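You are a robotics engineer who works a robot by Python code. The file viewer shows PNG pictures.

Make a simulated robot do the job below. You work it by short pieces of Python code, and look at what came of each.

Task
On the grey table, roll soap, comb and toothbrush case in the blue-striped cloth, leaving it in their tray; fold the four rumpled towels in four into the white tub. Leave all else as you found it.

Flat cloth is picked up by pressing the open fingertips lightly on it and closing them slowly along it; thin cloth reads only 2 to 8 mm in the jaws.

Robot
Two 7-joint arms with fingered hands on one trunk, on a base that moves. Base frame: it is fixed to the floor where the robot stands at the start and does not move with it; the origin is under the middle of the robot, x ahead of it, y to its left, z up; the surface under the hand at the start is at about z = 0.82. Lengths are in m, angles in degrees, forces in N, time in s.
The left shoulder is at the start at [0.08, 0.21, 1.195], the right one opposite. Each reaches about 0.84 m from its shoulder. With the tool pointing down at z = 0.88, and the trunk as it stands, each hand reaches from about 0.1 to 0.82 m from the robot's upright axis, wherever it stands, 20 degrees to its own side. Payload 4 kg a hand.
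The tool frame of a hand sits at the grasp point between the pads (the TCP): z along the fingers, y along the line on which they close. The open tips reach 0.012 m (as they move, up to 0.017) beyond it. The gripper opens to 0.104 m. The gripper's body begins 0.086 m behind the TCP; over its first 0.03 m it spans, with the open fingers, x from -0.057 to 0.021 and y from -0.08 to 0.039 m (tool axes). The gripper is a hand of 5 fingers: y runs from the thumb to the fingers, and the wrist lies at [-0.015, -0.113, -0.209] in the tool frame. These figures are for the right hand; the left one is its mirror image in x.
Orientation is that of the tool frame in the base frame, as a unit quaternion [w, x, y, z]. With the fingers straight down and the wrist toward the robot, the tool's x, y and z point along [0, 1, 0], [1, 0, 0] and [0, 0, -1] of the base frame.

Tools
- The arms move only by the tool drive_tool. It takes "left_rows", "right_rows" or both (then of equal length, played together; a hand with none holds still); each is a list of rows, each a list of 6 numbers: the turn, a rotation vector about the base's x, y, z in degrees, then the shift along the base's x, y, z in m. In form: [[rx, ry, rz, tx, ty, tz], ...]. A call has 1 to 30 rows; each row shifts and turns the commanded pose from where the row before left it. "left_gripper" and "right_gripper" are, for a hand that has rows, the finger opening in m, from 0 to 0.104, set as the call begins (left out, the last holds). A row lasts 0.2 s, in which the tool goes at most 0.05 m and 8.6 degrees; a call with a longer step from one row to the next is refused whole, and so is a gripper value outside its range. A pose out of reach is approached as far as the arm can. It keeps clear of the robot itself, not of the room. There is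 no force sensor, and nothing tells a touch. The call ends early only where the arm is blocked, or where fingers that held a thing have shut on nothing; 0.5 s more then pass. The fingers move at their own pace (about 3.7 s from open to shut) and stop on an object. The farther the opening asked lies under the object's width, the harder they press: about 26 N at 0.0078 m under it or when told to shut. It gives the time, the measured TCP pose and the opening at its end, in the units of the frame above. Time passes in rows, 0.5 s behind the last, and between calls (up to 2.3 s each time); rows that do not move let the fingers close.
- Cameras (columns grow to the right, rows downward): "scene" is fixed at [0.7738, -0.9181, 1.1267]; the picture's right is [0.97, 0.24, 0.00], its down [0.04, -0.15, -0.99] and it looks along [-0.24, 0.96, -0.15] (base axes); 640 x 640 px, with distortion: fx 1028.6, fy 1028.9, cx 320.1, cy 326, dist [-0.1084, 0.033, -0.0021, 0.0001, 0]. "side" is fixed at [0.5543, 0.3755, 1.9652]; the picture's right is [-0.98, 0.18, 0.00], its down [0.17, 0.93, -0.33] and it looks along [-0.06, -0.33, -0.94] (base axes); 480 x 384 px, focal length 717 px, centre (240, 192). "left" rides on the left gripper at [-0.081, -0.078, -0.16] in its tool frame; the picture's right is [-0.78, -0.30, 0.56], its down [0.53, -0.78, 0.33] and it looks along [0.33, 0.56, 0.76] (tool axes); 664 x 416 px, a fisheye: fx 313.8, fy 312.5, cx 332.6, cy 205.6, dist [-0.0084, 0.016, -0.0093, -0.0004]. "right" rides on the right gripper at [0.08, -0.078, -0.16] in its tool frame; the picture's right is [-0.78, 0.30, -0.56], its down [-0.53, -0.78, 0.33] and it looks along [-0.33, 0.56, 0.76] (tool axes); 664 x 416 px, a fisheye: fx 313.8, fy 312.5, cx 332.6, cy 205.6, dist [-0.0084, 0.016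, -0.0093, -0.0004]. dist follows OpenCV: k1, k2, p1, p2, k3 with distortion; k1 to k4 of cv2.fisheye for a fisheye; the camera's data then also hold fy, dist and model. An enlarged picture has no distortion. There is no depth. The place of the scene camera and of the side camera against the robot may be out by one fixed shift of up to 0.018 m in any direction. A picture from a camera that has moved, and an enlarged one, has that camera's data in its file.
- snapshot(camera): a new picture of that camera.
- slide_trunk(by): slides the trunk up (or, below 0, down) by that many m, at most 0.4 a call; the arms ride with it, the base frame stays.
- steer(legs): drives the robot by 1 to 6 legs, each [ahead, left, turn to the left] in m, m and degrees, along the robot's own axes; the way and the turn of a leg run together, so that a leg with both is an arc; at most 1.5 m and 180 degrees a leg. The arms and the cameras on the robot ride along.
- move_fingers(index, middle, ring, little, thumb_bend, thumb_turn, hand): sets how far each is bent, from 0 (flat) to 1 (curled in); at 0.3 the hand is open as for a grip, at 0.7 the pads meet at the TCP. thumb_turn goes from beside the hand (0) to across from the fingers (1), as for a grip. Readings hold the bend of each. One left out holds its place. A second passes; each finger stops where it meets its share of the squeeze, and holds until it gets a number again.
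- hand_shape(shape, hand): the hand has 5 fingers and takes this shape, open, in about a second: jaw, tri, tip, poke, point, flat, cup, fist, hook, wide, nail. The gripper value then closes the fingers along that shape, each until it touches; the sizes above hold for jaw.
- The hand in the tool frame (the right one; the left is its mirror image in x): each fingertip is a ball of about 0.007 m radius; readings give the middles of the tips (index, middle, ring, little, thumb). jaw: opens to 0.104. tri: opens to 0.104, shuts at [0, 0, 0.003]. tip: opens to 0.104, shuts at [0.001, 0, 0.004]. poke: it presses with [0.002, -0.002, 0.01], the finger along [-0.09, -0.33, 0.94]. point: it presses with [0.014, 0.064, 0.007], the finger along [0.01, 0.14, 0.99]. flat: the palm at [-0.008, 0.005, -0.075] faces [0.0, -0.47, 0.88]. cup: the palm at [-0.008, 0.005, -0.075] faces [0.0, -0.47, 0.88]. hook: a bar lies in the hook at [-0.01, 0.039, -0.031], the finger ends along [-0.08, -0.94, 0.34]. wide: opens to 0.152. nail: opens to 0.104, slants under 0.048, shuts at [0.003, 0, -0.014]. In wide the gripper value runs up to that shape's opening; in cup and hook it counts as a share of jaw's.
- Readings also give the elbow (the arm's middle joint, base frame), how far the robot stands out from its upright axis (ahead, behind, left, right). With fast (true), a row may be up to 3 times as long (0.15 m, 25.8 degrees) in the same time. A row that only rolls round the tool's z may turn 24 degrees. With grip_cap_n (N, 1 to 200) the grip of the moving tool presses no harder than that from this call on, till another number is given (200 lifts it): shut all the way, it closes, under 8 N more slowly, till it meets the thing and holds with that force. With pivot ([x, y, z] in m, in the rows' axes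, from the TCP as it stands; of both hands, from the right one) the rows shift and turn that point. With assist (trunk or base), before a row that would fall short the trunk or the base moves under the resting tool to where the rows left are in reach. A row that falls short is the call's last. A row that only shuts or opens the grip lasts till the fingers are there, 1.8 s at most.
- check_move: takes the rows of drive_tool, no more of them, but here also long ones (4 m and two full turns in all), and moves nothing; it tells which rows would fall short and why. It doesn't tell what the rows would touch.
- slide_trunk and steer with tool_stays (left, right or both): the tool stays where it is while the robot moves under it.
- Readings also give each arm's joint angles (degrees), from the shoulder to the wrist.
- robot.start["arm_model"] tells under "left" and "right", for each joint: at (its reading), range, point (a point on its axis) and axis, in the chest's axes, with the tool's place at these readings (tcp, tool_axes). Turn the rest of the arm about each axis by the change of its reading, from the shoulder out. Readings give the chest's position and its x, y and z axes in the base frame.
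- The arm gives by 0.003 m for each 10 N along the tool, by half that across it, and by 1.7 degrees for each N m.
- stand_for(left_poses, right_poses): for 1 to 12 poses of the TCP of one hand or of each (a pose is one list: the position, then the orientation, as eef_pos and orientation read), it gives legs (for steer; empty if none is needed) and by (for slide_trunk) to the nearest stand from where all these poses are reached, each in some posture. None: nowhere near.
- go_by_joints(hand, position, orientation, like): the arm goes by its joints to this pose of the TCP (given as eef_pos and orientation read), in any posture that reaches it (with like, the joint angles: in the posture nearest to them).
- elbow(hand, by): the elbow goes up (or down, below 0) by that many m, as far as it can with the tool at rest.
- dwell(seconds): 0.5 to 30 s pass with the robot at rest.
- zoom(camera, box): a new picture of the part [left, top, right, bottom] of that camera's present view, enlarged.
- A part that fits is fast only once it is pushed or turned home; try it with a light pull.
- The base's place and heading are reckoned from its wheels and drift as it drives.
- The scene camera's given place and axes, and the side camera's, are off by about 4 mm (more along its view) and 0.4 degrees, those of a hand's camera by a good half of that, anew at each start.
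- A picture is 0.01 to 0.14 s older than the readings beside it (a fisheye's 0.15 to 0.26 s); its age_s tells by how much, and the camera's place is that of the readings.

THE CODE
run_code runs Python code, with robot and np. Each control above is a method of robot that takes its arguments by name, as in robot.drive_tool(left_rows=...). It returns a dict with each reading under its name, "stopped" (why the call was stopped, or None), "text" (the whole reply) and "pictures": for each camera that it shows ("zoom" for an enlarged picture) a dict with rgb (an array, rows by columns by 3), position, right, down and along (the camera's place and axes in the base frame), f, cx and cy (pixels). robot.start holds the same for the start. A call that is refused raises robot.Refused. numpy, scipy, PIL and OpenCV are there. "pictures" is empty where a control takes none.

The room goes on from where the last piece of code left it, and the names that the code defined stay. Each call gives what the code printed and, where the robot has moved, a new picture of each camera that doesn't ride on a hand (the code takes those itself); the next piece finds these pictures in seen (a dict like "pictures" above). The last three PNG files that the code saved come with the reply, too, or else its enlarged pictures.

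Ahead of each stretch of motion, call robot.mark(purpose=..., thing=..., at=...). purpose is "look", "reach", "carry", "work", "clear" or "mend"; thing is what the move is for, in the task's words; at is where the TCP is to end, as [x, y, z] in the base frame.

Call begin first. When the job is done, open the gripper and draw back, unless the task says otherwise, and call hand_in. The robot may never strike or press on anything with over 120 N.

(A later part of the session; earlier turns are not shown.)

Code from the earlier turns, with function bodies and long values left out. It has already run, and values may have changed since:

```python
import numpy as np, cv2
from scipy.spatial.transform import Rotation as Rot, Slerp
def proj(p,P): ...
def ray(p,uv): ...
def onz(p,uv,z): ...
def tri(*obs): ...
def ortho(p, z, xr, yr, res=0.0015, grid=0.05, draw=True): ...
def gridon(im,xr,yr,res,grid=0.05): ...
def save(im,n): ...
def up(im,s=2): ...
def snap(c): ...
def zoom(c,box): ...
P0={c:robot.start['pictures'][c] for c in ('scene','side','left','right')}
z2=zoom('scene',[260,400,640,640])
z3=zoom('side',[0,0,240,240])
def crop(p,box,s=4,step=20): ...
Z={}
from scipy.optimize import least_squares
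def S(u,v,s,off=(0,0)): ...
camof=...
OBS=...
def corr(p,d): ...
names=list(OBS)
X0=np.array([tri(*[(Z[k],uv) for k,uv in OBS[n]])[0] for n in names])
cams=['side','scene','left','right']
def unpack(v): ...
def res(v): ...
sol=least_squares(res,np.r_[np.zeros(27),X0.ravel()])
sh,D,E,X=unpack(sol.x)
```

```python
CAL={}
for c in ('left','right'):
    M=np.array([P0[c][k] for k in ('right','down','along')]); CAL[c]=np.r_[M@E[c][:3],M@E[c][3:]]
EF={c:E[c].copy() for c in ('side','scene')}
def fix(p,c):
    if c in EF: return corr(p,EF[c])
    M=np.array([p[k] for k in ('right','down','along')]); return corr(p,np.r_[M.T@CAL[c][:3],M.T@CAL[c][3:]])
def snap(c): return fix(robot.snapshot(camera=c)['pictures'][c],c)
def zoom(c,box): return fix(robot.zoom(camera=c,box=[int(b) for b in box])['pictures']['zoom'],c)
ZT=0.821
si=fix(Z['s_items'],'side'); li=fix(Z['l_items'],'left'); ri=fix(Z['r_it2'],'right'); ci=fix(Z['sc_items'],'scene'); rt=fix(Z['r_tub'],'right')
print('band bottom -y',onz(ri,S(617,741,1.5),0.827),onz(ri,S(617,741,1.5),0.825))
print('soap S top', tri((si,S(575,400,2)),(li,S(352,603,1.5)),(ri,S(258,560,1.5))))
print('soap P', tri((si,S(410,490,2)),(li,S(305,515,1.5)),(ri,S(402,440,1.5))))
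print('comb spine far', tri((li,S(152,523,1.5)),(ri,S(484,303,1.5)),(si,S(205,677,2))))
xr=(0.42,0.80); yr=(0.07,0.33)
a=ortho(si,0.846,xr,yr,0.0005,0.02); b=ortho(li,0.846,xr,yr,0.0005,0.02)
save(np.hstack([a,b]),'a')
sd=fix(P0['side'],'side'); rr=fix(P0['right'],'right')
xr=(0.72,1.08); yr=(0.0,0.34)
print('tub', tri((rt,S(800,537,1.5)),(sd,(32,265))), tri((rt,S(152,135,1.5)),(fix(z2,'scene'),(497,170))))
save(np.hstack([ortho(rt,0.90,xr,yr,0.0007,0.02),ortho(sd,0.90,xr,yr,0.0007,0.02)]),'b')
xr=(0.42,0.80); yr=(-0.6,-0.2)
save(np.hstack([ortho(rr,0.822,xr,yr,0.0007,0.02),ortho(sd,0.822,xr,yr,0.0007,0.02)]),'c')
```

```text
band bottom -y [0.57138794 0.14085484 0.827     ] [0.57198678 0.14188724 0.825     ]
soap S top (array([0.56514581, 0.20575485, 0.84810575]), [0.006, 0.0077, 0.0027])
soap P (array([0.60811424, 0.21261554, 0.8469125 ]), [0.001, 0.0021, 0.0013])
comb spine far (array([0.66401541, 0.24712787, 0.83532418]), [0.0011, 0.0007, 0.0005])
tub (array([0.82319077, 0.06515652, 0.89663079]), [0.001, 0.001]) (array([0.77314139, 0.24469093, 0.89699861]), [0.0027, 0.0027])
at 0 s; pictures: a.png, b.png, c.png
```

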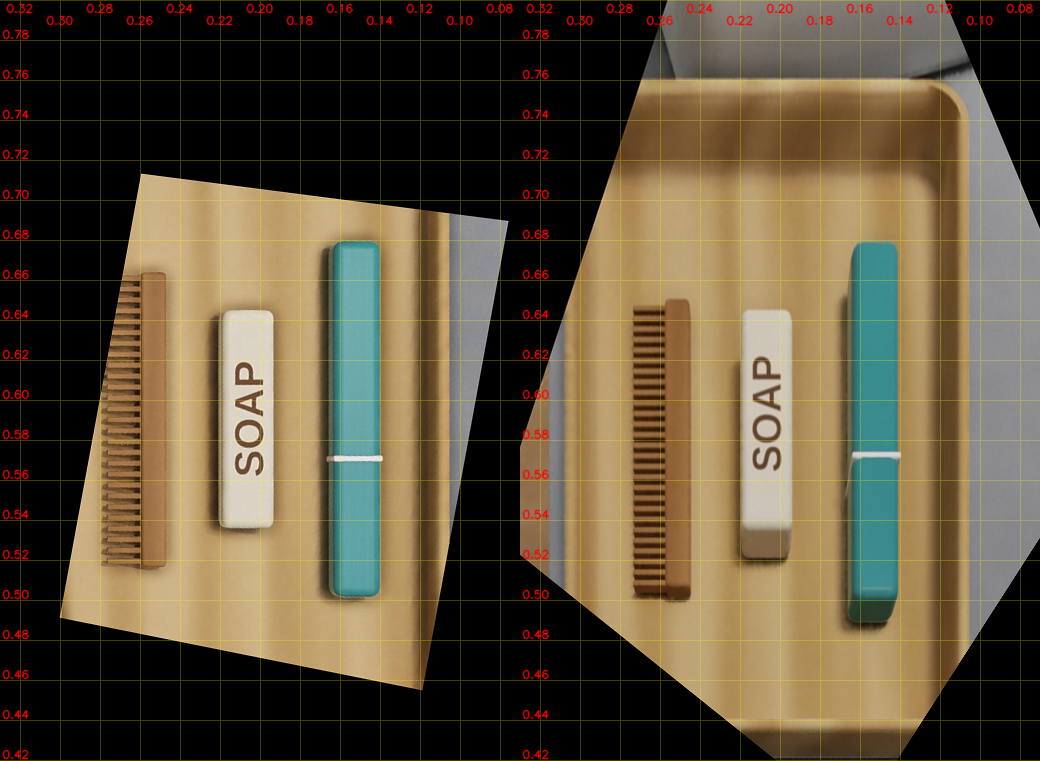

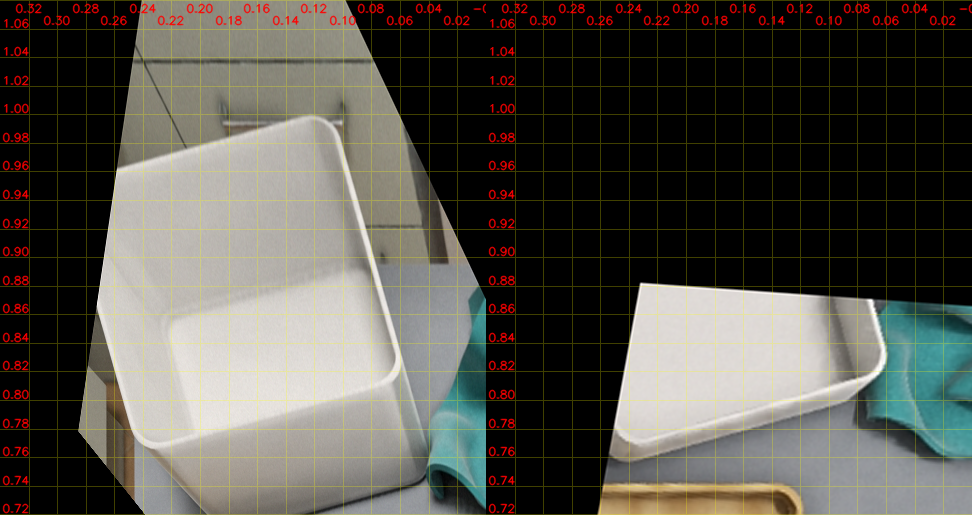

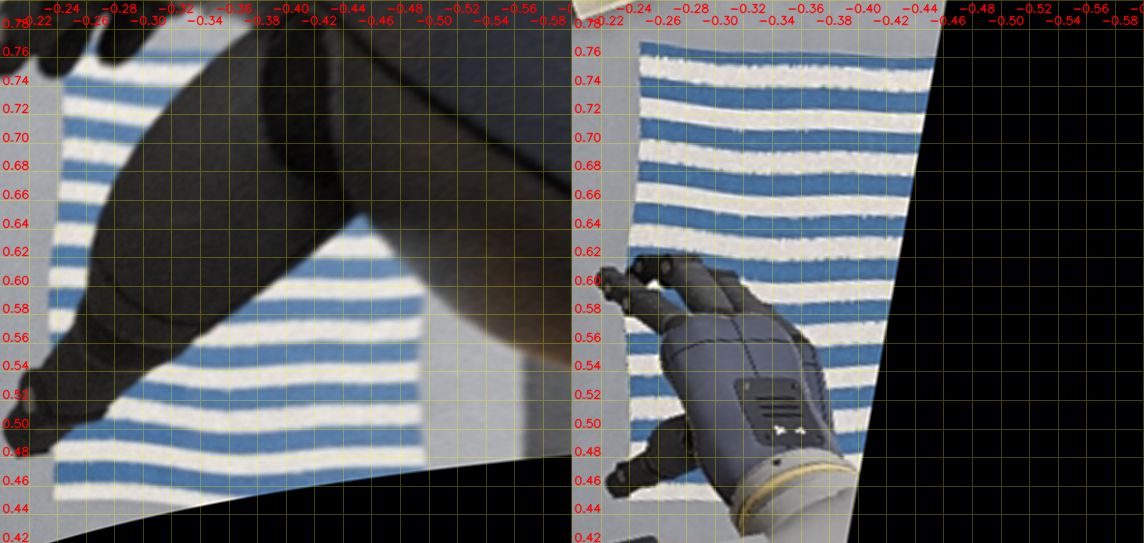

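```python
zl=zoom('left',[330,130,664,416]); zs=zoom('side',[280,120,480,360])
save(up(zl['rgb'],1.5),'a'); save(up(zs['rgb'],2),'b')
ll=fix(P0['left'],'left')
for z in (0.15,0.2,0.25,0.3):
    print(z,onz(sd,[(327,228),(370,160),(342,298)],z).round(3).tolist(), onz(ll,[(622,264),(556,305),(535,385)],z).round(3).tolist())
```

```text
0.15 [[0.236, -0.111, 0.15], [0.079, -0.278, 0.15], [0.239, 0.077, 0.15]] [[0.238, -0.131, 0.15], [0.253, 0.105, 0.15], [0.074, 0.255, 0.15]]
0.2 [[0.245, -0.098, 0.2], [0.092, -0.26, 0.2], [0.248, 0.085, 0.2]] [[0.239, -0.114, 0.2], [0.254, 0.11, 0.2], [0.084, 0.252, 0.2]]
0.25 [[0.254, -0.084, 0.25], [0.105, -0.242, 0.25], [0.257, 0.093, 0.25]] [[0.241, -0.096, 0.25], [0.255, 0.116, 0.25], [0.094, 0.25, 0.25]]
0.3 [[0.263, -0.071, 0.3], [0.118, -0.224, 0.3], [0.266, 0.101, 0.3]] [[0.243, -0.078, 0.3], [0.256, 0.121, 0.3], [0.104, 0.248, 0.3]]
at 0 s; pictures: a.png, b.png
```

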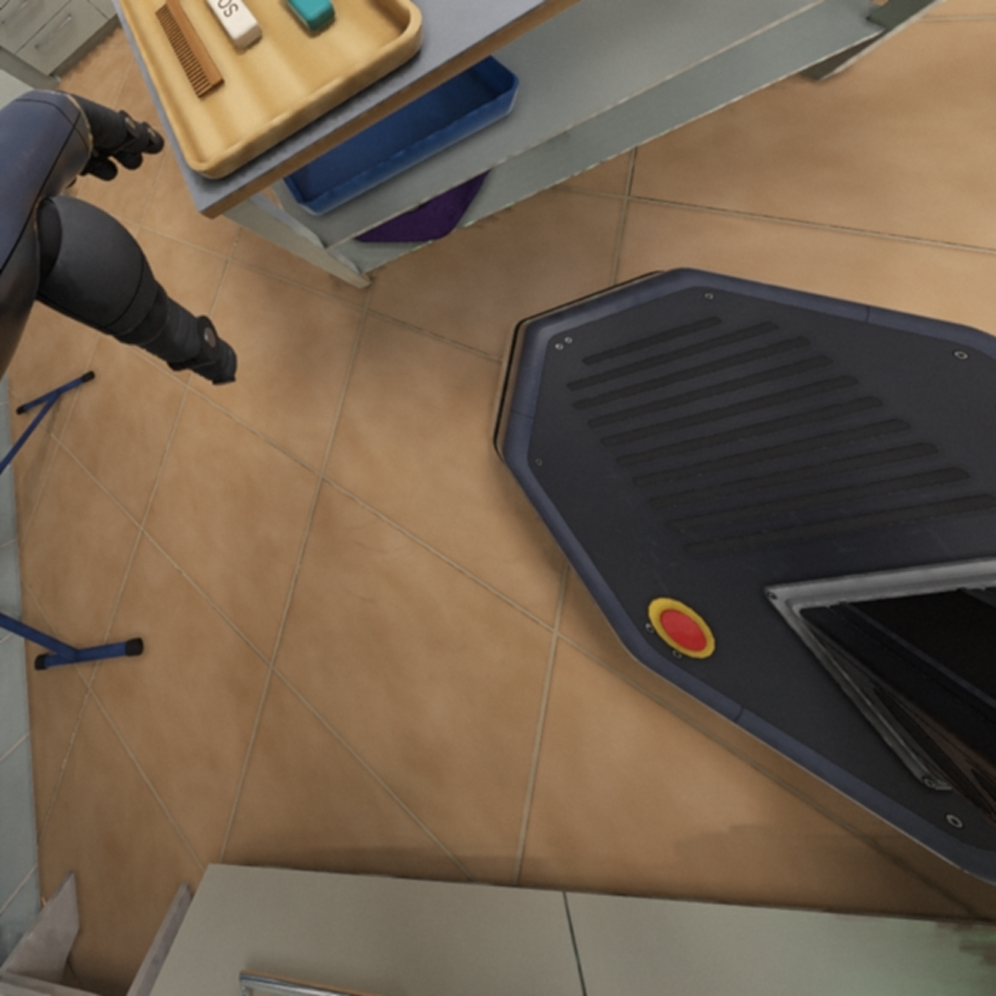

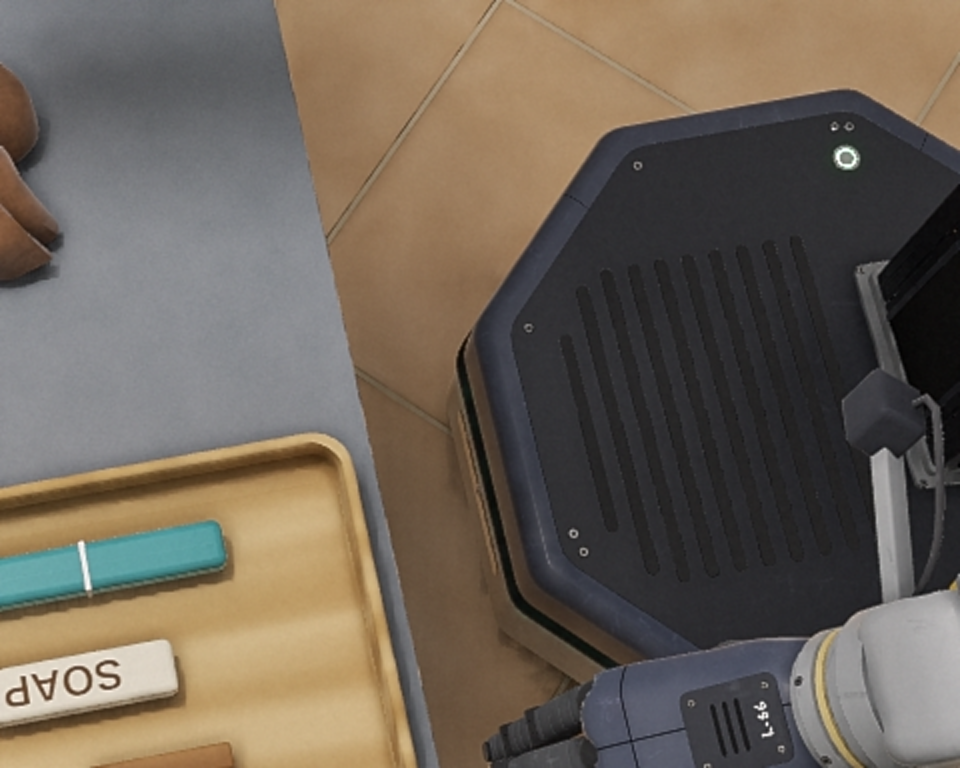

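```python
AM=robot.start['arm_model']
def fk(h,q):
    m=AM[h]; T=np.eye(4); pts=[]
    for i in range(7):
        a=np.array(m['axis'][i]); a/=np.linalg.norm(a); p=np.array(m['point'][i])
        pts.append(T[:3,:3]@p+T[:3,3])
        Ri=Rot.from_rotvec(a*np.radians(q[i]-m['at'][i])).as_matrix(); Ti=np.eye(4); Ti[:3,:3]=Ri; Ti[:3,3]=p-Ri@p; T=T@Ti
    return T[:3,:3]@np.array(m['tcp'])+T[:3,3], T[:3,:3]@np.array(m['tool_axes']).T, pts
R0=Rot.from_matrix(np.array([[0,1,0],[1,0,0],[0,0,-1.]]).T)
def ori(yaw=0,pitch=0,roll=0):
    # pitch>0: fingers point forward (wrist sinks back); roll about the hand's forward axis
    return Rot.from_euler('z',yaw,degrees=True)*Rot.from_euler('y',-pitch,degrees=True)*Rot.from_euler('x',roll,degrees=True)*R0
def ik(h,pos,R,chest,q0=None):
    m=AM[h]; lo,hi=np.array(m['range']).T; q0=np.array(m['at'] if q0 is None else q0); Rm=R.as_matrix(); p=np.array(pos)-chest
    def f(q):
        a,b,_=fk(h,q); return np.r_[(a-p)*1000,np.degrees(Rot.from_matrix(b@Rm.T).as_rotvec())*3,0.01*(q-(lo+hi)/2)/(hi-lo)*100*np.array([1,1,1,0.3,1,2,1])]
    s=least_squares(f,np.clip(q0,lo+3,hi-3),bounds=(lo+2,hi-2)); r=f(s.x)
    return s.x,np.linalg.norm(r[:3]),np.linalg.norm(r[3:6])/3,fk(h,s.x)[2][3]+chest
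for by in (-0.12,-0.18):
  ch=np.array([0.1275,by,1.195]); print('base y',by)
  for h,n,p,o in [('left','case',(0.59,0.152,0.84),ori(-90)),('left','comb',(0.59,0.261,0.84),ori(-90)),('left','place',(0.58,-0.367,0.835),ori(0)),('left','place2',(0.62,-0.367,0.835),ori(0)),
    ('left','tub',(0.86,0.17,0.86),ori(15)),('left','tubhi',(0.86,0.17,1.0),ori(15)),('left','far edge',(0.75,-0.29,0.835),ori(-30)),('right','far edge',(0.75,-0.44,0.835),ori(0)),('right','near edge',(0.46,-0.44,0.835),ori(0)),('left','near edge',(0.46,-0.29,0.835),ori(0)),
    ('right','case',(0.59,0.152,0.84),ori(90)),('right','purple',(0.85,-0.42,0.84),ori(0)),('right','teal',(0.82,-0.04,0.88),ori(30)),('right','hi',(0.6,-0.3,1.15),ori(30,40))]:
    q,e,er,el=ik(h,p,o,ch); print(h,n,q.round(0),round(e,1),round(er,1),el.round(2))
```

```text
base y -0.12
left case [  61.   76. -102.   72.  118.  -69.  -88.] 0.0 0.0 [0.33 0.35 1.13]
left comb [  64.   74.  -95.   56.  116.  -84. -103.] 0.0 0.0 [0.31 0.36 1.11]
left place [-77.  57.  48.  47. -66. -66.  50.] 0.0 0.0 [ 0.24 -0.15  1.02]
left place2 [-65.  58.  29.  37. -53. -67.  54.] 0.0 0.0 [ 0.3  -0.13  1.02]
left tub [  2.  60.  16.  35. -17. -57.   4.] 0.0 0.0 [0.46 0.09 1.03]
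left tubhi [ -8.  77.  47.  42. -43. -69.  -8.] 0.0 0.0 [0.49 0.03 1.11]
left far edge [-31.  60. -14.  29.   6. -52.   9.] 0.0 0.0 [ 0.42 -0.03  1.03]
right far edge [ 25.  38. -15.  68.  16. -69. -11.] 0.0 0.0 [ 0.36 -0.41  0.95]
right near edge [-53. -48.  61. 125.  36. -59.   8.] 0.0 0.0 [ 0.05 -0.5   1.  ]
left near edge [ 65. -64. -87.  84. -85. -53.  37.] 0.0 0.0 [ 0.07 -0.15  1.06]
right case [-30.  63. -49.  33.  67. -58. -43.] 0.0 0.0 [ 0.44 -0.21  1.05]
right purple [ 13.  58.  -7.  35.  12. -56. -11.] 0.0 0.0 [ 0.44 -0.39  1.02]
right teal [-20.  68. -14.  24.  16. -54.  -6.] 0.0 0.0 [ 0.46 -0.24  1.06]
right hi [ 84.  80. -73. 126.  72. -35.  19.] 0.0 0.0 [ 0.22 -0.62  1.14]
base y -0.18
left case [  64.   75. -100.   64.  119.  -77.  -97.] 0.0 0.0 [0.32 0.3  1.12]
left comb [  62.   71.  -83.   41.  107.  -94. -112.] 0.0 0.0 [0.32 0.29 1.09]
left place [-89.  64.  83.  64. -83. -52.  33.] 0.0 0.0 [ 0.19 -0.24  1.06]
left place2 [-79.  59.  66.  57. -71. -58.  35.] 0.0 0.0 [ 0.24 -0.22  1.03]
left tub [ 11.  63.   9.  29.  -8. -55.  -0.] 0.0 0.0 [0.46 0.07 1.04]
left tubhi [  4.  75.  28.  37. -24. -71.  -7.] 0.0 0.0 [0.49 0.04 1.1 ]
left far edge [-18.  54. -28.  44.  17. -58.   9.] 0.0 0.0 [ 0.43 -0.03  1.  ]
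right far edge [ 12.  35.  -6.  72.   8. -70.  -6.] 0.0 0.0 [ 0.36 -0.43  0.94]
right near edge [  92.   78. -133.  130.   12.  -50.   72.] 0.0 0.0 [ 0.18 -0.69  1.14]
left near edge [-59.  17.  -8.  97. -31. -97.  58.] 0.0 0.0 [ 0.24 -0.03  0.9 ]
right case [-47.  74.   5.   4.  26. -52. -57.] 2.6 1.0 [ 0.4  -0.18  1.09]
right purple [  6.  55.  -4.  39.   6. -57.  -5.] 0.0 0.0 [ 0.44 -0.42  1.01]
right teal [-28.  78.  -3.   4.   5. -44.  -2.] 2.7 1.0 [ 0.46 -0.26  1.11]
right hi [ 71.  81. -73. 130.  51. -42.  41.] 0.0 0.0 [ 0.28 -0.68  1.14]
at 0 s; pictures: none, as the robot has not moved
```

```python
ST={}; CMD={}; TIPLOG=[]
def q2R(q): return Rot.from_quat([q[1],q[2],q[3],q[0]])
def R2q(R): q=R.as_quat(); return [float(q[3]),float(q[0]),float(q[1]),float(q[2])]
def upd(r,reset=()):
    for k,v in r.items():
        if k not in ('pictures',): ST[k]=v
    for h in reset: CMD[h]=(np.array(ST[h+'_eef_pos']),q2R(ST[h+'_orientation']))
    for h in ('left','right'): TIPLOG.append((h,ST[h+'_shape'],ST[h+'_opening'],ST[h+'_fingertips']))
def rep(hs=('left','right')):
    if ST.get('stopped'): print('STOPPED',ST['stopped'])
    for h in hs:
        p=np.array(ST[h+'_eef_pos']); e=(q2R(ST[h+'_orientation'])*CMD[h][1].inv()).as_rotvec()
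        print(h,p,'err mm',((p-CMD[h][0])*1000).round(1),'deg',np.degrees(e).round(1),'open',ST[h+'_opening'],'q',np.round(ST[h+'_joint angles']).astype(int).tolist(),'elb',ST[h+'_elbow'])
def tips(h):
    return np.array(ST[h+'_eef_pos'])+q2R(ST[h+'_orientation']).apply(np.array(ST[h+'_fingertips']))
def plan(W,v=0.045,w=8.0,sm=1.5):
    # W: {hand:[(pos,R),...]} equal lengths; None repeats the pose before
    n=len(next(iter(W.values()))); vs=[v]*n if np.isscalar(v) else list(v); K={}
    for h,l in W.items():
        assert len(l)==n; k=[CMD[h]]
        for e in l:
            if e is None: k.append(k[-1])
            else: k.append((k[-1][0] if e[0] is None else np.array(e[0],float), k[-1][1] if e[1] is None else e[1]))
        K[h]=k
    T=[0]
    for i in range(n):
        T.append(T[-1]+max(1e-3,max(max(np.linalg.norm(k[i+1][0]-k[i][0])/vs[i],np.degrees((k[i+1][1]*k[i][1].inv()).magnitude())/w) for k in K.values())))
    T=np.array(T); N=int(np.ceil(T[-1]+sm-1e-6)); T=T*(N-sm)/T[-1]; out={}; poses={}
    for h,k in K.items():
        Pk=np.array([a for a,b in k]); sl=Slerp(T,Rot.concatenate([b for a,b in k])); ps=[k[0]]
        for j in range(1,N+1):
            ts=np.clip(j-np.linspace(0,sm,15),0,T[-1])
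            ps.append((np.array([np.interp(ts,T,Pk[:,d]).mean() for d in range(3)]),sl(ts).mean()))
        out[h]=[[float(x) for x in np.r_[np.degrees((b[1]*a[1].inv()).as_rotvec()),b[0]-a[0]]] for a,b in zip(ps[:-1],ps[1:])]; poses[h]=ps
    return out,poses
def chk(L=None,R=None,**kw):
    W={h:l for h,l in (('left',L),('right',R)) if l is not None}; rows,ps=plan(W,**kw); N=len(next(iter(rows.values())))
    if N>30: rows,ps=plan(W,v=0.1,w=18,sm=1)
    r=robot.check_move(**{h+'_rows':x for h,x in rows.items()}); print(N,'rows:',r['text'][:900])
def go(L=None,R=None,gl=None,gr=None,cap=None,hold=0,quiet=False,**kw):
    W={h:l for h,l in (('left',L),('right',R)) if l is not None}; rows,ps=plan(W,**kw)
    for h in rows: rows[h]+=[[0.]*6]*hold; ps[h]+=[ps[h][-1]]*hold
    N=len(next(iter(rows.values())))
    for s in range(0,N,30):
        a={h+'_rows':x[s:s+30] for h,x in rows.items()}
        if s==0:
            if gl is not None: a['left_gripper']=gl
            if gr is not None: a['right_gripper']=gr
            if cap is not None: a['grip_cap_n']=cap
        r=robot.drive_tool(**a); upd(r)
        for h in rows: CMD[h]=ps[h][min(s+30,N)]
        if r['stopped']:
            print(r['text'][:600]); rep(list(rows)); upd(r,reset=list(rows)); raise RuntimeError('stopped: %s'%r['stopped'])
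    if not quiet: rep(list(rows))
    return r
def grip(gl=None,gr=None,cap=None,n=1):
    a={}
    if gl is not None: a['left_rows']=[[0.]*6]*n; a['left_gripper']=gl
    if gr is not None: a['right_rows']=[[0.]*6]*n; a['right_gripper']=gr
    if cap is not None: a['grip_cap_n']=cap
    r=robot.drive_tool(**a); upd(r); rep([h for h,g in (('left',gl),('right',gr)) if g is not None]); return r
def mark(p,t,at): robot.mark(purpose=p,thing=t,at=[float(x) for x in at])
mark('reach','toothbrush case and soap',[0.59,0.18,0.846])
r=robot.steer(legs=[[0.12,-0.17,0]]); upd(r,reset=('left','right')); print(r['text']); print(r['pictures'].keys())
```

```text
t: 2.1
left_eef_pos: [0.4682, 0.1219, 0.952]
left_orientation: [0.001, 0.708, 0.707, -0.001]
left_opening: 0.1036
left_shape: jaw
left_bend: [0.3, 0.3, 0.3, 0.3, 0.3, 0.97]
left_fingertips: [[-0.006, 0.0576, 0.0028], [0.0112, 0.0593, 0.0034], [0.028, 0.0597, 0.0], [0.0424, 0.0566, -0.0187], [-0.0008, -0.0587, 0.0021]]
left_joint angles: [93.6, 26.2, -68.6, 136.9, 36.6, -102.9, 3.5]
left_elbow: [0.172, 0.168, 0.923]
right_eef_pos: [0.6592, -0.2926, 1.0277]
right_orientation: [-0.001, 0.708, 0.706, -0.001]
right_opening: 0.1036
right_shape: jaw
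right_bend: [0.3, 0.3, 0.3, 0.3, 0.3, 0.97]
right_fingertips: [[0.0059, 0.0578, 0.0027], [-0.0112, 0.059, 0.0038], [-0.0276, 0.059, 0.0], [-0.0431, 0.0569, -0.0197], [-0.001, -0.0588, 0.0021]]
right_joint angles: [30.5, 68.7, -60.1, 100.2, 39.9, -98.5, 47.4]
right_elbow: [0.427, -0.532, 1.0769]
trunk travel left (down, up): [-0.57, 0.27]
robot x, y, heading: [0.1191, -0.1649, -0.0]
stands out: [0.62, 0.27, 0.4, 0.44]
chest position: [0.1217, -0.1678, 1.1947]
chest axes: [[1.0, -0.0006, -0.0027], [0.0006, 1.0, 0.0007], [0.0027, -0.0007, 1.0]]
dict_keys([])
at 2 s; pictures: scene, side
```

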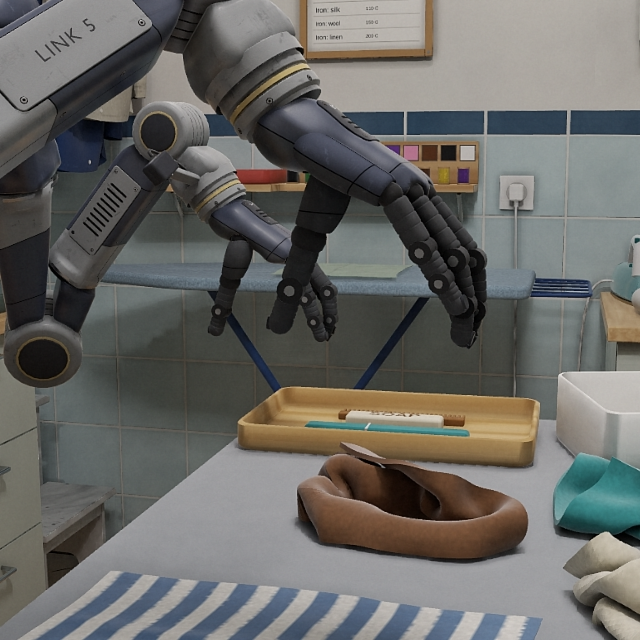

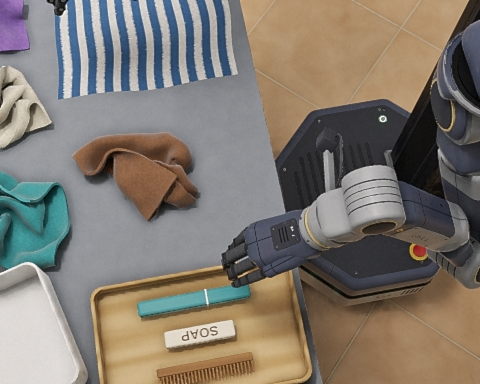

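```python
pl=snap('left'); pr=snap('right')
zh=zoom('scene',[230,130,510,370]); 
im=up(zh['rgb'],1.5).copy()
for t in tips('right'):
    u=(proj(zh,t)+0.5)*1.5; cv2.circle(im,(int(u[0]),int(u[1])),3,(255,0,0),-1)
save(im,'a')
save(np.vstack([pl['rgb'],pr['rgb']]),'b')
xr=(0.40,1.05); yr=(-0.6,0.33)
save(np.vstack([ortho(pl,0.822,xr,yr,0.0012),ortho(pr,0.822,xr,yr,0.0012)]),'c')
```

```text
at 2 s; pictures: a.png, b.png, c.png
```

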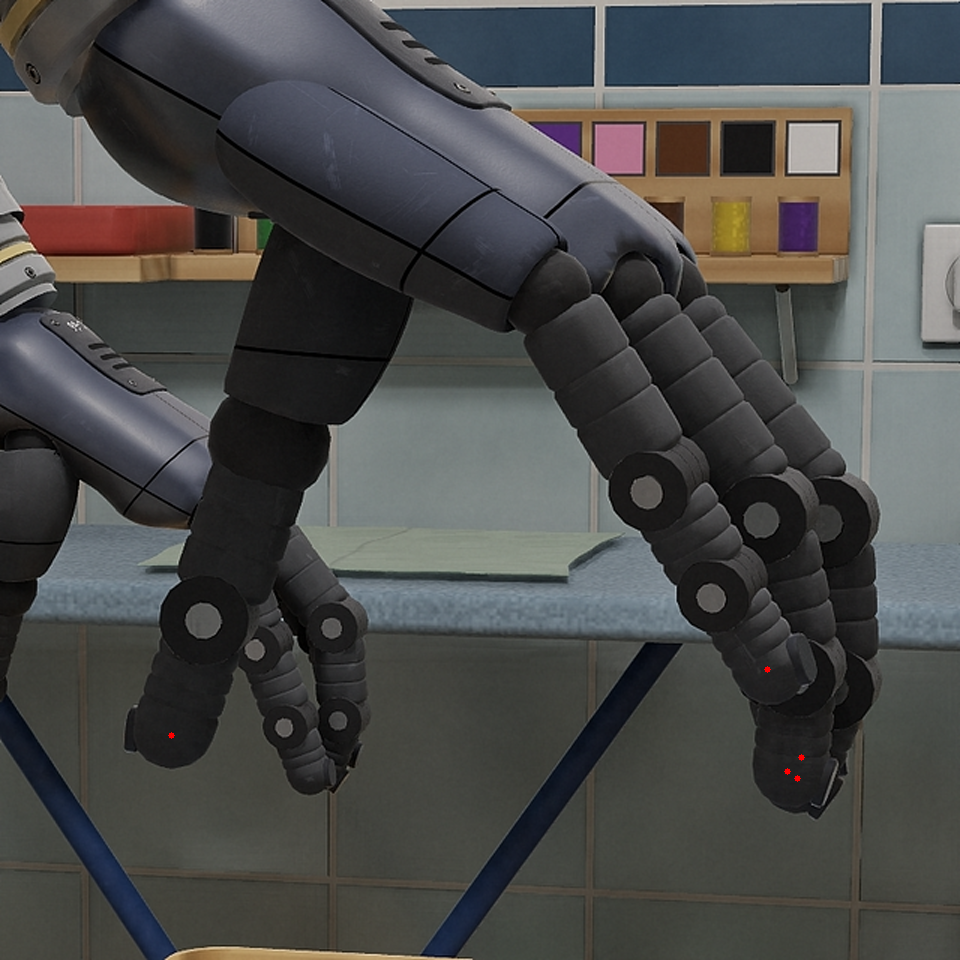

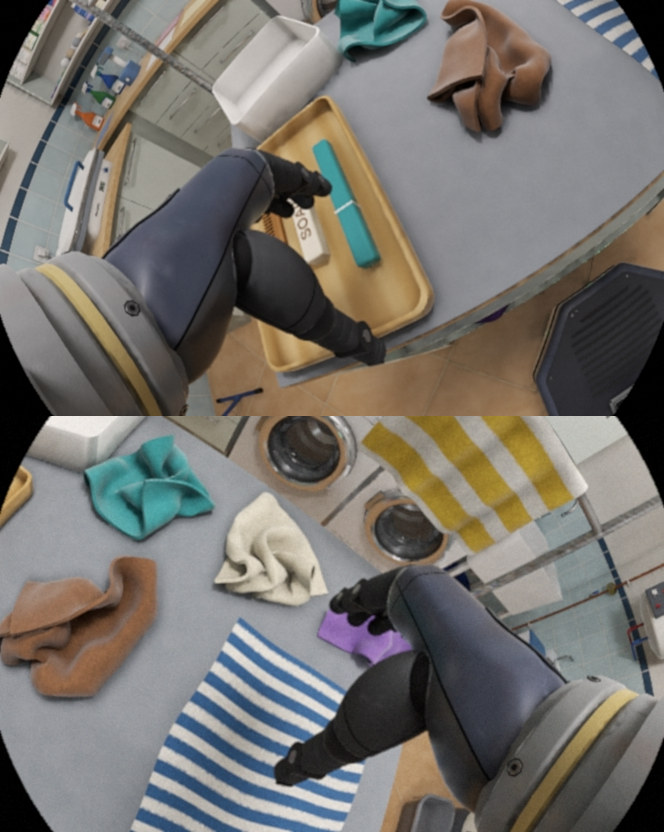

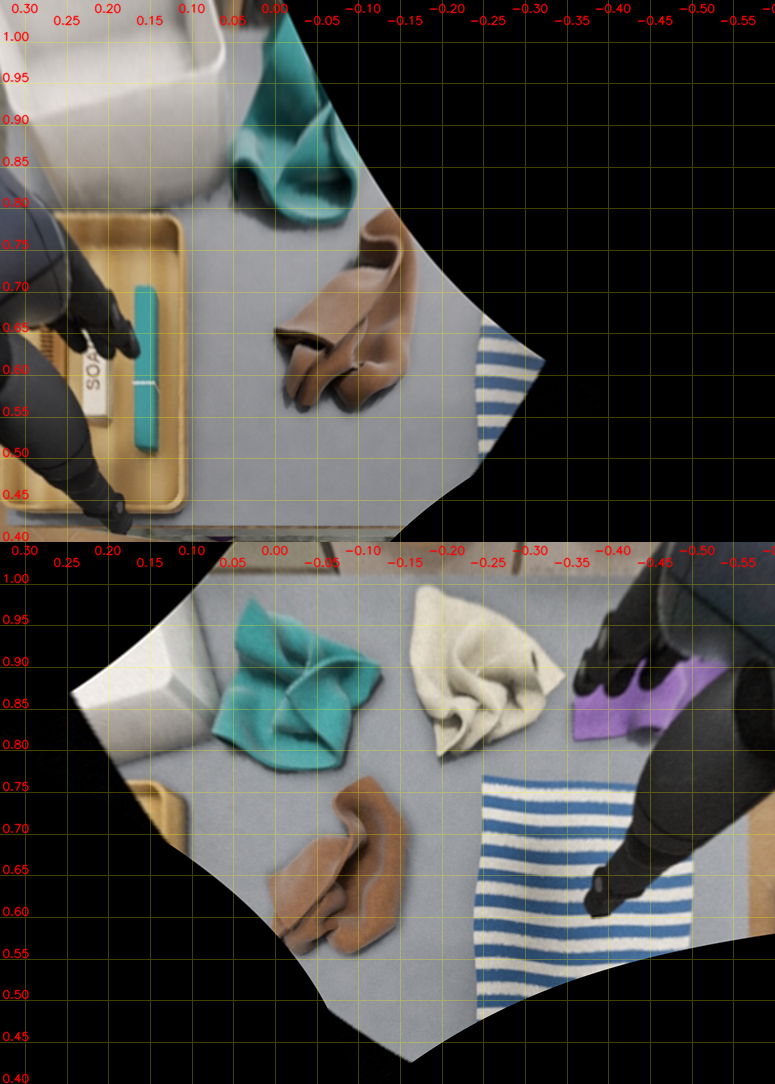

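```python
KP=dict(zip(names,X))
def over(p,pts,s=1.5,col=(255,0,0),lab=None,r=3):
    im=up(p['rgb'],s).copy()
    for i,t in enumerate(pts):
        u=(proj(p,t)+0.5)*s-0.5
        if abs(u).max()<5000:
            cv2.circle(im,(int(round(u[0])),int(round(u[1]))),r,col,-1)
            if lab: cv2.putText(im,str(lab[i]),(int(u[0])+6,int(u[1])-6),0,0.5,col,1,cv2.LINE_AA)
    return im
za=zoom('left',[300,130,420,270]); zb=zoom('right',[190,70,350,240]); zc=zoom('left',[410,0,570,150])
save(over(za,X,lab=names),'a'); save(over(zb,X,lab=names),'b'); save(over(zc,X,lab=names),'c')
```

```text
at 2 s; pictures: a.png, b.png, c.png
```

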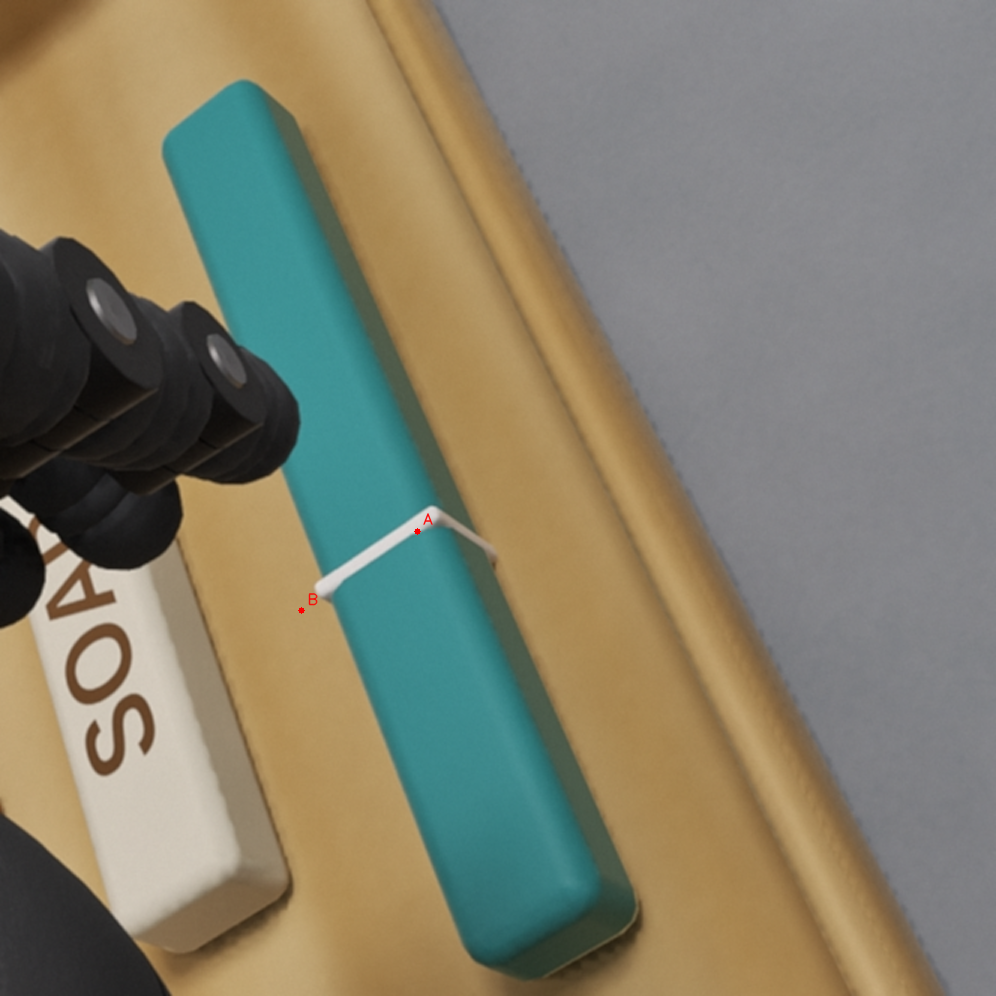

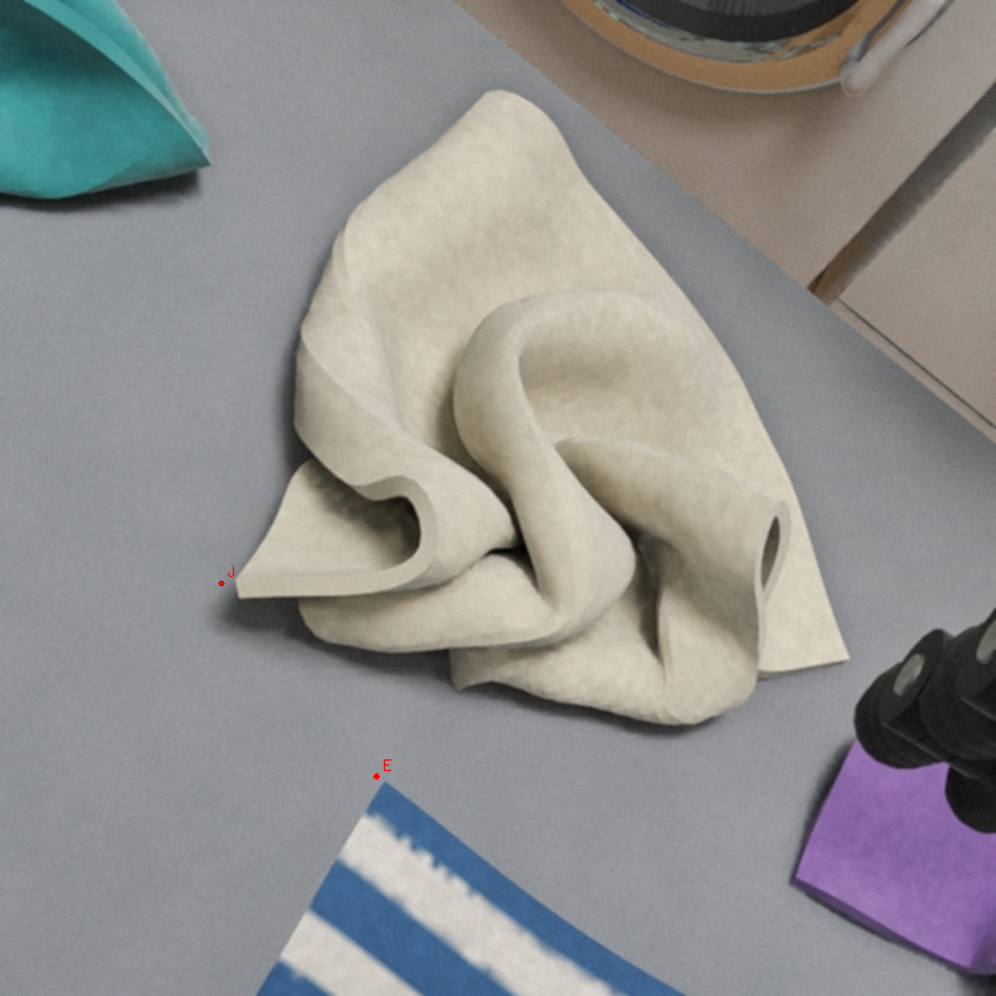

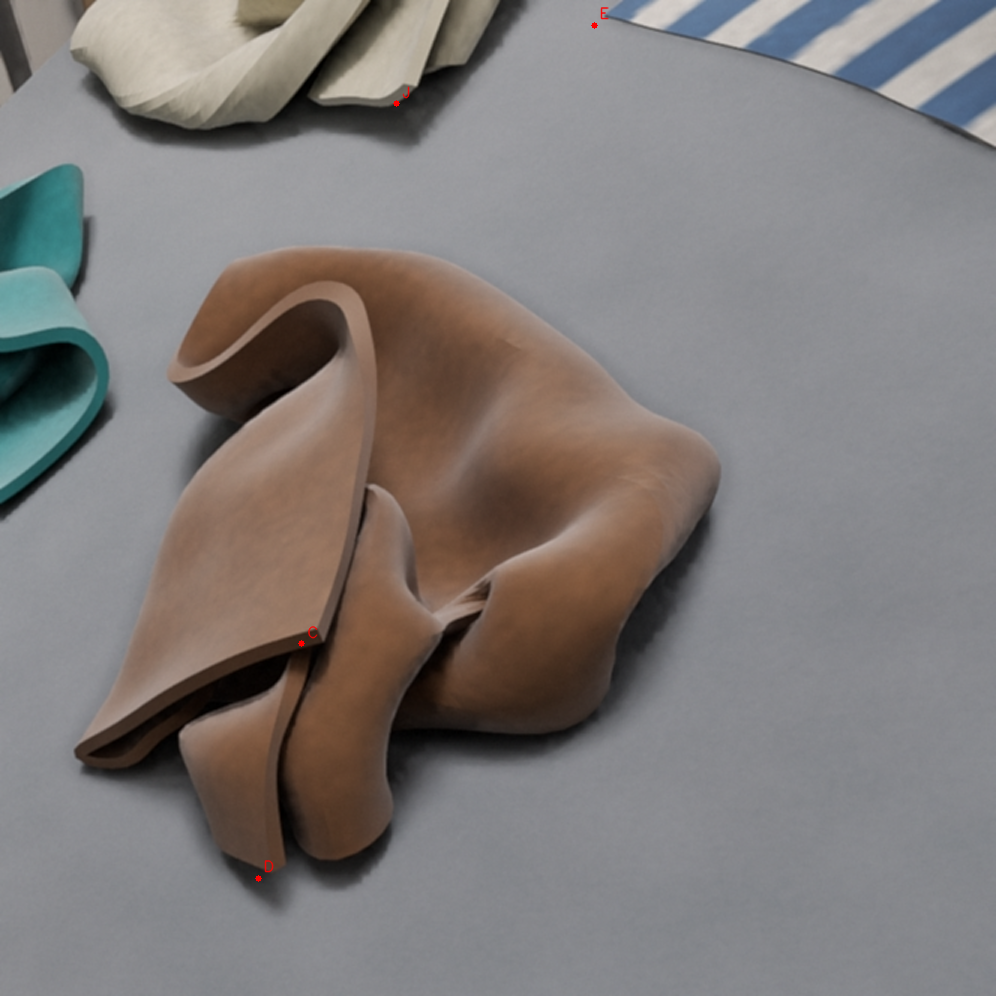

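```python
def raw_zoom(c,box): return robot.zoom(camera=c,box=box)['pictures']['zoom']
Z['za']=raw_zoom('left',[300,130,420,270]); Z['zb']=raw_zoom('right',[190,70,350,240]); Z['zc']=raw_zoom('left',[410,0,570,150]); Z['zh']=raw_zoom('scene',[230,130,510,370])
camof.update(za='left',zb='right',zc='left'); second={'za','zb','zc'}
OBS['A'].append(('za',S(433,513,1.5))); OBS['B'].append(('za',S(321,585,1.5)))
OBS['E'].append(('zb',S(385,782,1.5))); OBS['J'].append(('zb',S(236,580,1.5)))
OBS['C'].append(('zc',S(321,627,1.5))); OBS['D'].append(('zc',S(277,868,1.5))); OBS['J'].append(('zc',S(407,86,1.5)))
def move(p,t,th,c=np.array([0.12,-0.17,0])):
    q=dict(p); Rm=Rot.from_euler('z',th).as_matrix(); q['position']=Rm@(np.asarray(p['position'])-c)+c+np.r_[t,0]
    for k in ('right','down','along'): q[k]=Rm@np.asarray(p[k])
    return q
def cam2(v,k):
    c=camof[k]; d=v[3+6*cams.index(c):9+6*cams.index(c)].copy(); p=Z[k]
    if c in('side','scene'): d[:3]+=v[:3]; return move(corr(p,d),v[27:29],v[29])
    M=np.array([p[a] for a in ('right','down','along')]); q=corr(p,np.r_[M.T@d[:3],M.T@d[3:]])
    return q if k in second else move(q,v[27:29],v[29])
def res2(v):
    r=list(v[:3]/0.01)+list(v[27:29]/0.005)+[v[29]/0.005]
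    for i,c in enumerate(cams):
        k=1 if i<2 else 0.55; r+=list(v[3+6*i:6+6*i]/(0.003*k))+list(v[6+6*i:9+6*i]/np.radians(0.3*k))
    XX=v[30:].reshape(-1,3); C={k:cam2(v,k) for k in camof}
    for n,x in zip(names,XX):
        for k,uv in OBS[n]:
            q=C[k]; d=ray(q,uv); e=x-q['position']; r+=list((e-d*(e@d))/0.0006)
    r+=[(XX[4][2]-XX[5][2])/0.001]
    return np.array(r)
sol=least_squares(res2,np.r_[np.zeros(30),X.ravel()]); V=sol.x; X2=V[30:].reshape(-1,3)
print(sol.cost,'drift',V[27:29].round(4),np.degrees(V[29]).round(2))
for n,x,x0 in zip(names,X2,X): print(n,x.round(4),((x-x0)*1000).round(1),tri(*[(cam2(V,k),uv) for k,uv in OBS[n]])[1])
def fix(p,c):
    i=cams.index(c); d=V[3+6*i:9+6*i].copy()
    if i<2: d[:3]+=V[:3]; return move(corr(p,d),V[27:29],V[29])
    M=np.array([p[a] for a in ('right','down','along')]); return corr(p,np.r_[M.T@d[:3],M.T@d[3:]])
print('thumb in scene',onz(fix(Z['zh'],'scene'),S(173,735,1.5),tips('right')[4][2]),tips('right')[4], proj(fix(Z['zh'],'scene'),tips('right')[4])*1.5)
za=zoom('left',[300,130,420,270]); print('case bottom edge',tri((za,S(497,562,1.5)),(cam2(V,'r_it2'),S(617,741,1.5))))
si=zoom('side',[125,270,275,384]); xr=(0.42,0.80); yr=(0.07,0.33)
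save(np.hstack([ortho(si,0.846,xr,yr,0.0005,0.02),ortho(za,0.846,xr,yr,0.0005,0.02)]),'a')
```

```text
16.216564252706082 drift [ 0.0007 -0.0036] -0.05
A [0.5726 0.1367 0.846 ] [ 1.4 -3.3 -1.1] [0.0006, 0.0002, 0.0006, 0.0007, 0.0005]
B [0.5725 0.1601 0.8461] [ 1.6 -3.6 -1.1] [0.0004, 0.0001, 0.0003, 0.0006, 0.0007]
C [ 0.5858 -0.0475  0.8806] [ 1.1 -4.3 -0.6] [0.0, 0.0006, 0.0003, 0.0004]
D [ 0.5621 -0.0147  0.8387] [ 1.4 -4.5 -3.2] [0.0004, 0.0, 0.0004]
E [ 0.772  -0.2503  0.8218] [ 1.  -3.4 -0.3] [0.0003, 0.0008, 0.0006]
F [ 0.4508 -0.243   0.8222] [ 0.6 -4.8 -0.2] [0.0004, 0.0004]
G [ 0.824  -0.0461  0.8822] [ 1.5 -4.8  0.2] [0.0001, 0.0001]
H [0.6652 0.273  0.8326] [ 2.  -2.9 -1.3] [0.0005, 0.0003, 0.0007]
I [0.5196 0.2721 0.8333] [ 1.6 -3.1 -1.5] [0.0006, 0.0004, 0.0004]
J [ 0.7856 -0.1966  0.8393] [ 1.7 -3.3  0.4] [0.0001, 0.001, 0.001, 0.0002]
thumb in scene [ 0.60004661 -0.29428638  1.02576635] [ 0.6003917  -0.29343365  1.02576635] [175.54323354 734.34324154]
case bottom edge (array([0.57373683, 0.13884525, 0.82204938]), [0.0002, 0.0002])
at 2 s; pictures: a.png
```

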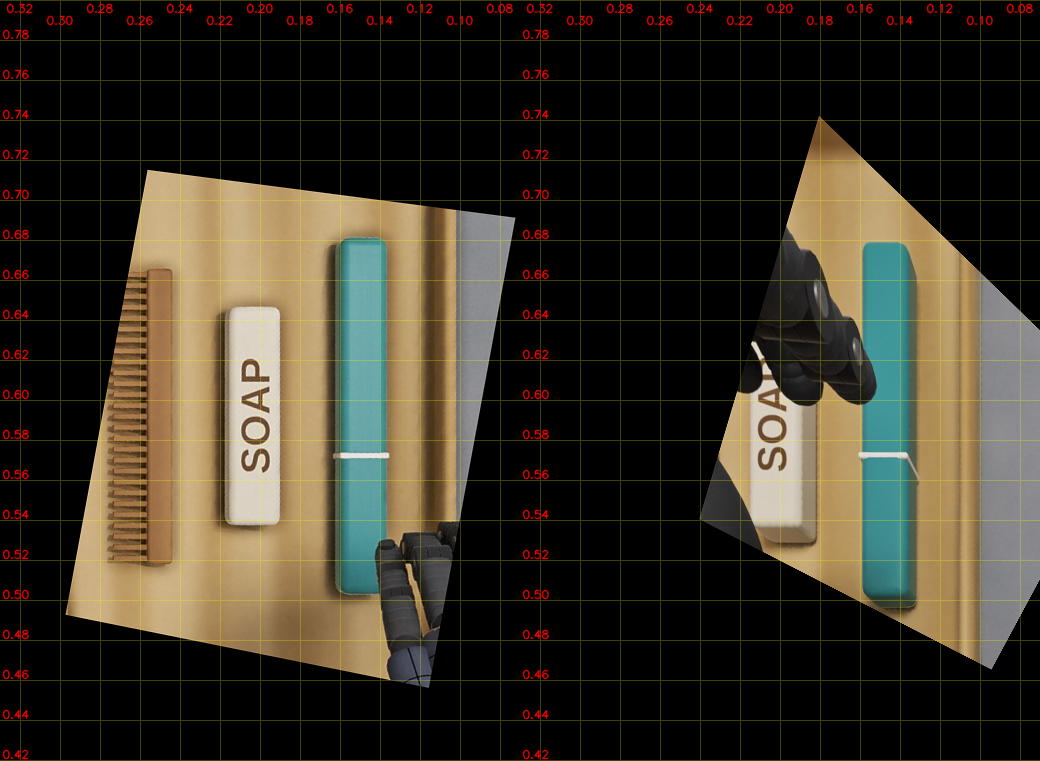

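```python
ZT=0.820
Lw=[((0.589,0.1765,0.90),ori(-90)),((0.589,0.1765,0.844),ori(-90))]
Rw=[((0.53,-0.58,0.98),ori(20)),None]
chk(L=Lw,R=Rw,v=[0.04,0.02])
chk(L=Lw+[((0.589,0.17,0.95),ori(-90)),((0.57,-0.37,0.93),ori(0)),((0.57,-0.37,0.842),ori(0))],R=Rw+[None]*3)
```

```text
16 rows: every row is in reach
left fingertips at the last pose, as now bent (base frame): [[0.581, 0.119, 0.841], [0.598, 0.118, 0.84], [0.615, 0.117, 0.844], [0.63, 0.12, 0.863], [0.587, 0.236, 0.842]]
right fingertips at the last pose, as now bent (base frame): [[0.581, -0.554, 0.978], [0.588, -0.57, 0.977], [0.594, -0.586, 0.981], [0.597, -0.6, 1.0], [0.473, -0.6, 0.979]]
31 rows: every row is in reach
left fingertips at the last pose, as now bent (base frame): [[0.626, -0.375, 0.839], [0.627, -0.358, 0.839], [0.628, -0.341, 0.843], [0.625, -0.326, 0.862], [0.509, -0.369, 0.84]]
right fingertips at the last pose, as now bent (base frame): [[0.581, -0.554, 0.978], [0.587, -0.569, 0.977], [0.593, -0.585, 0.981], [0.597, -0.6, 1.0], [0.473, -0.6, 0.979]]
at 2 s; pictures: scene, side
```

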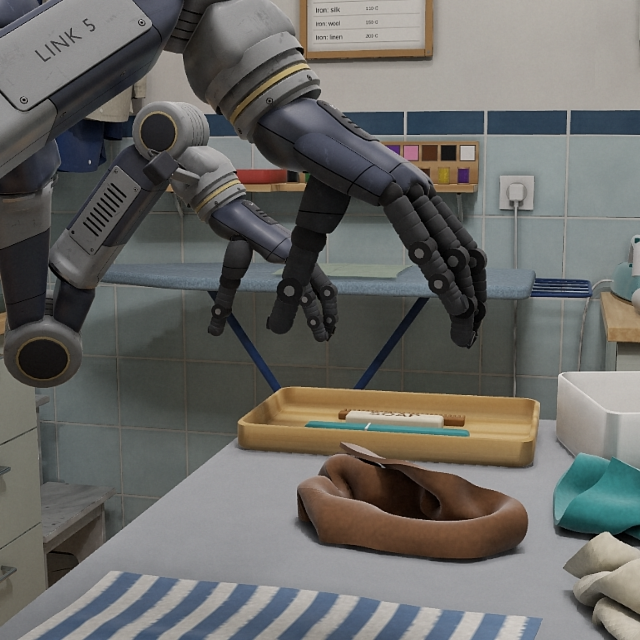

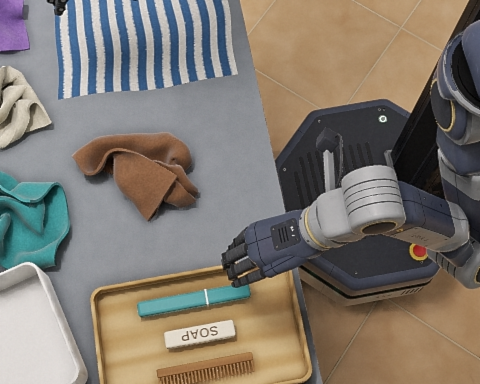

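```python
mark('reach','toothbrush case and soap',[0.589,0.1765,0.844])
go(L=Lw,R=Rw,v=[0.04,0.018],gl=0.09,gr=0.04)
print(tips('left').round(4)); print(ST['right_fingertips'])
pl=snap('left'); save(up(pl['rgb'],1.5),'a'); save(zoom('scene',[260,300,500,480])['rgb'],'b')
```

```text
left [0.5878 0.1776 0.8436] err mm [-1.2  1.1 -0.4] deg [-0.2  0.1 -0. ] open 0.0888 q [60, 56, -63, 62, 85, -98, -94] elb [0.304, 0.263, 1.019]
right [ 0.5279 -0.5792  0.9809] err mm [-2.1  0.8  0.9] deg [ 0.2 -0.1  0.4] open 0.0398 q [88, 52, -53, 103, 70, -94, -24] elb [0.192, -0.606, 1.0]
[[0.5825 0.1254 0.8394]
 [0.599  0.1271 0.8403]
 [0.6151 0.125  0.8438]
 [0.6311 0.1251 0.8608]
 [0.5879 0.2304 0.8409]]
[[0.0057, 0.0263, 0.0047], [-0.0114, 0.0272, 0.0038], [-0.0271, 0.0281, 0.0007], [-0.0431, 0.0304, -0.0121], [0.0, -0.0283, 0.0033]]
at 6 s; pictures: scene, side, a.png, b.png
```

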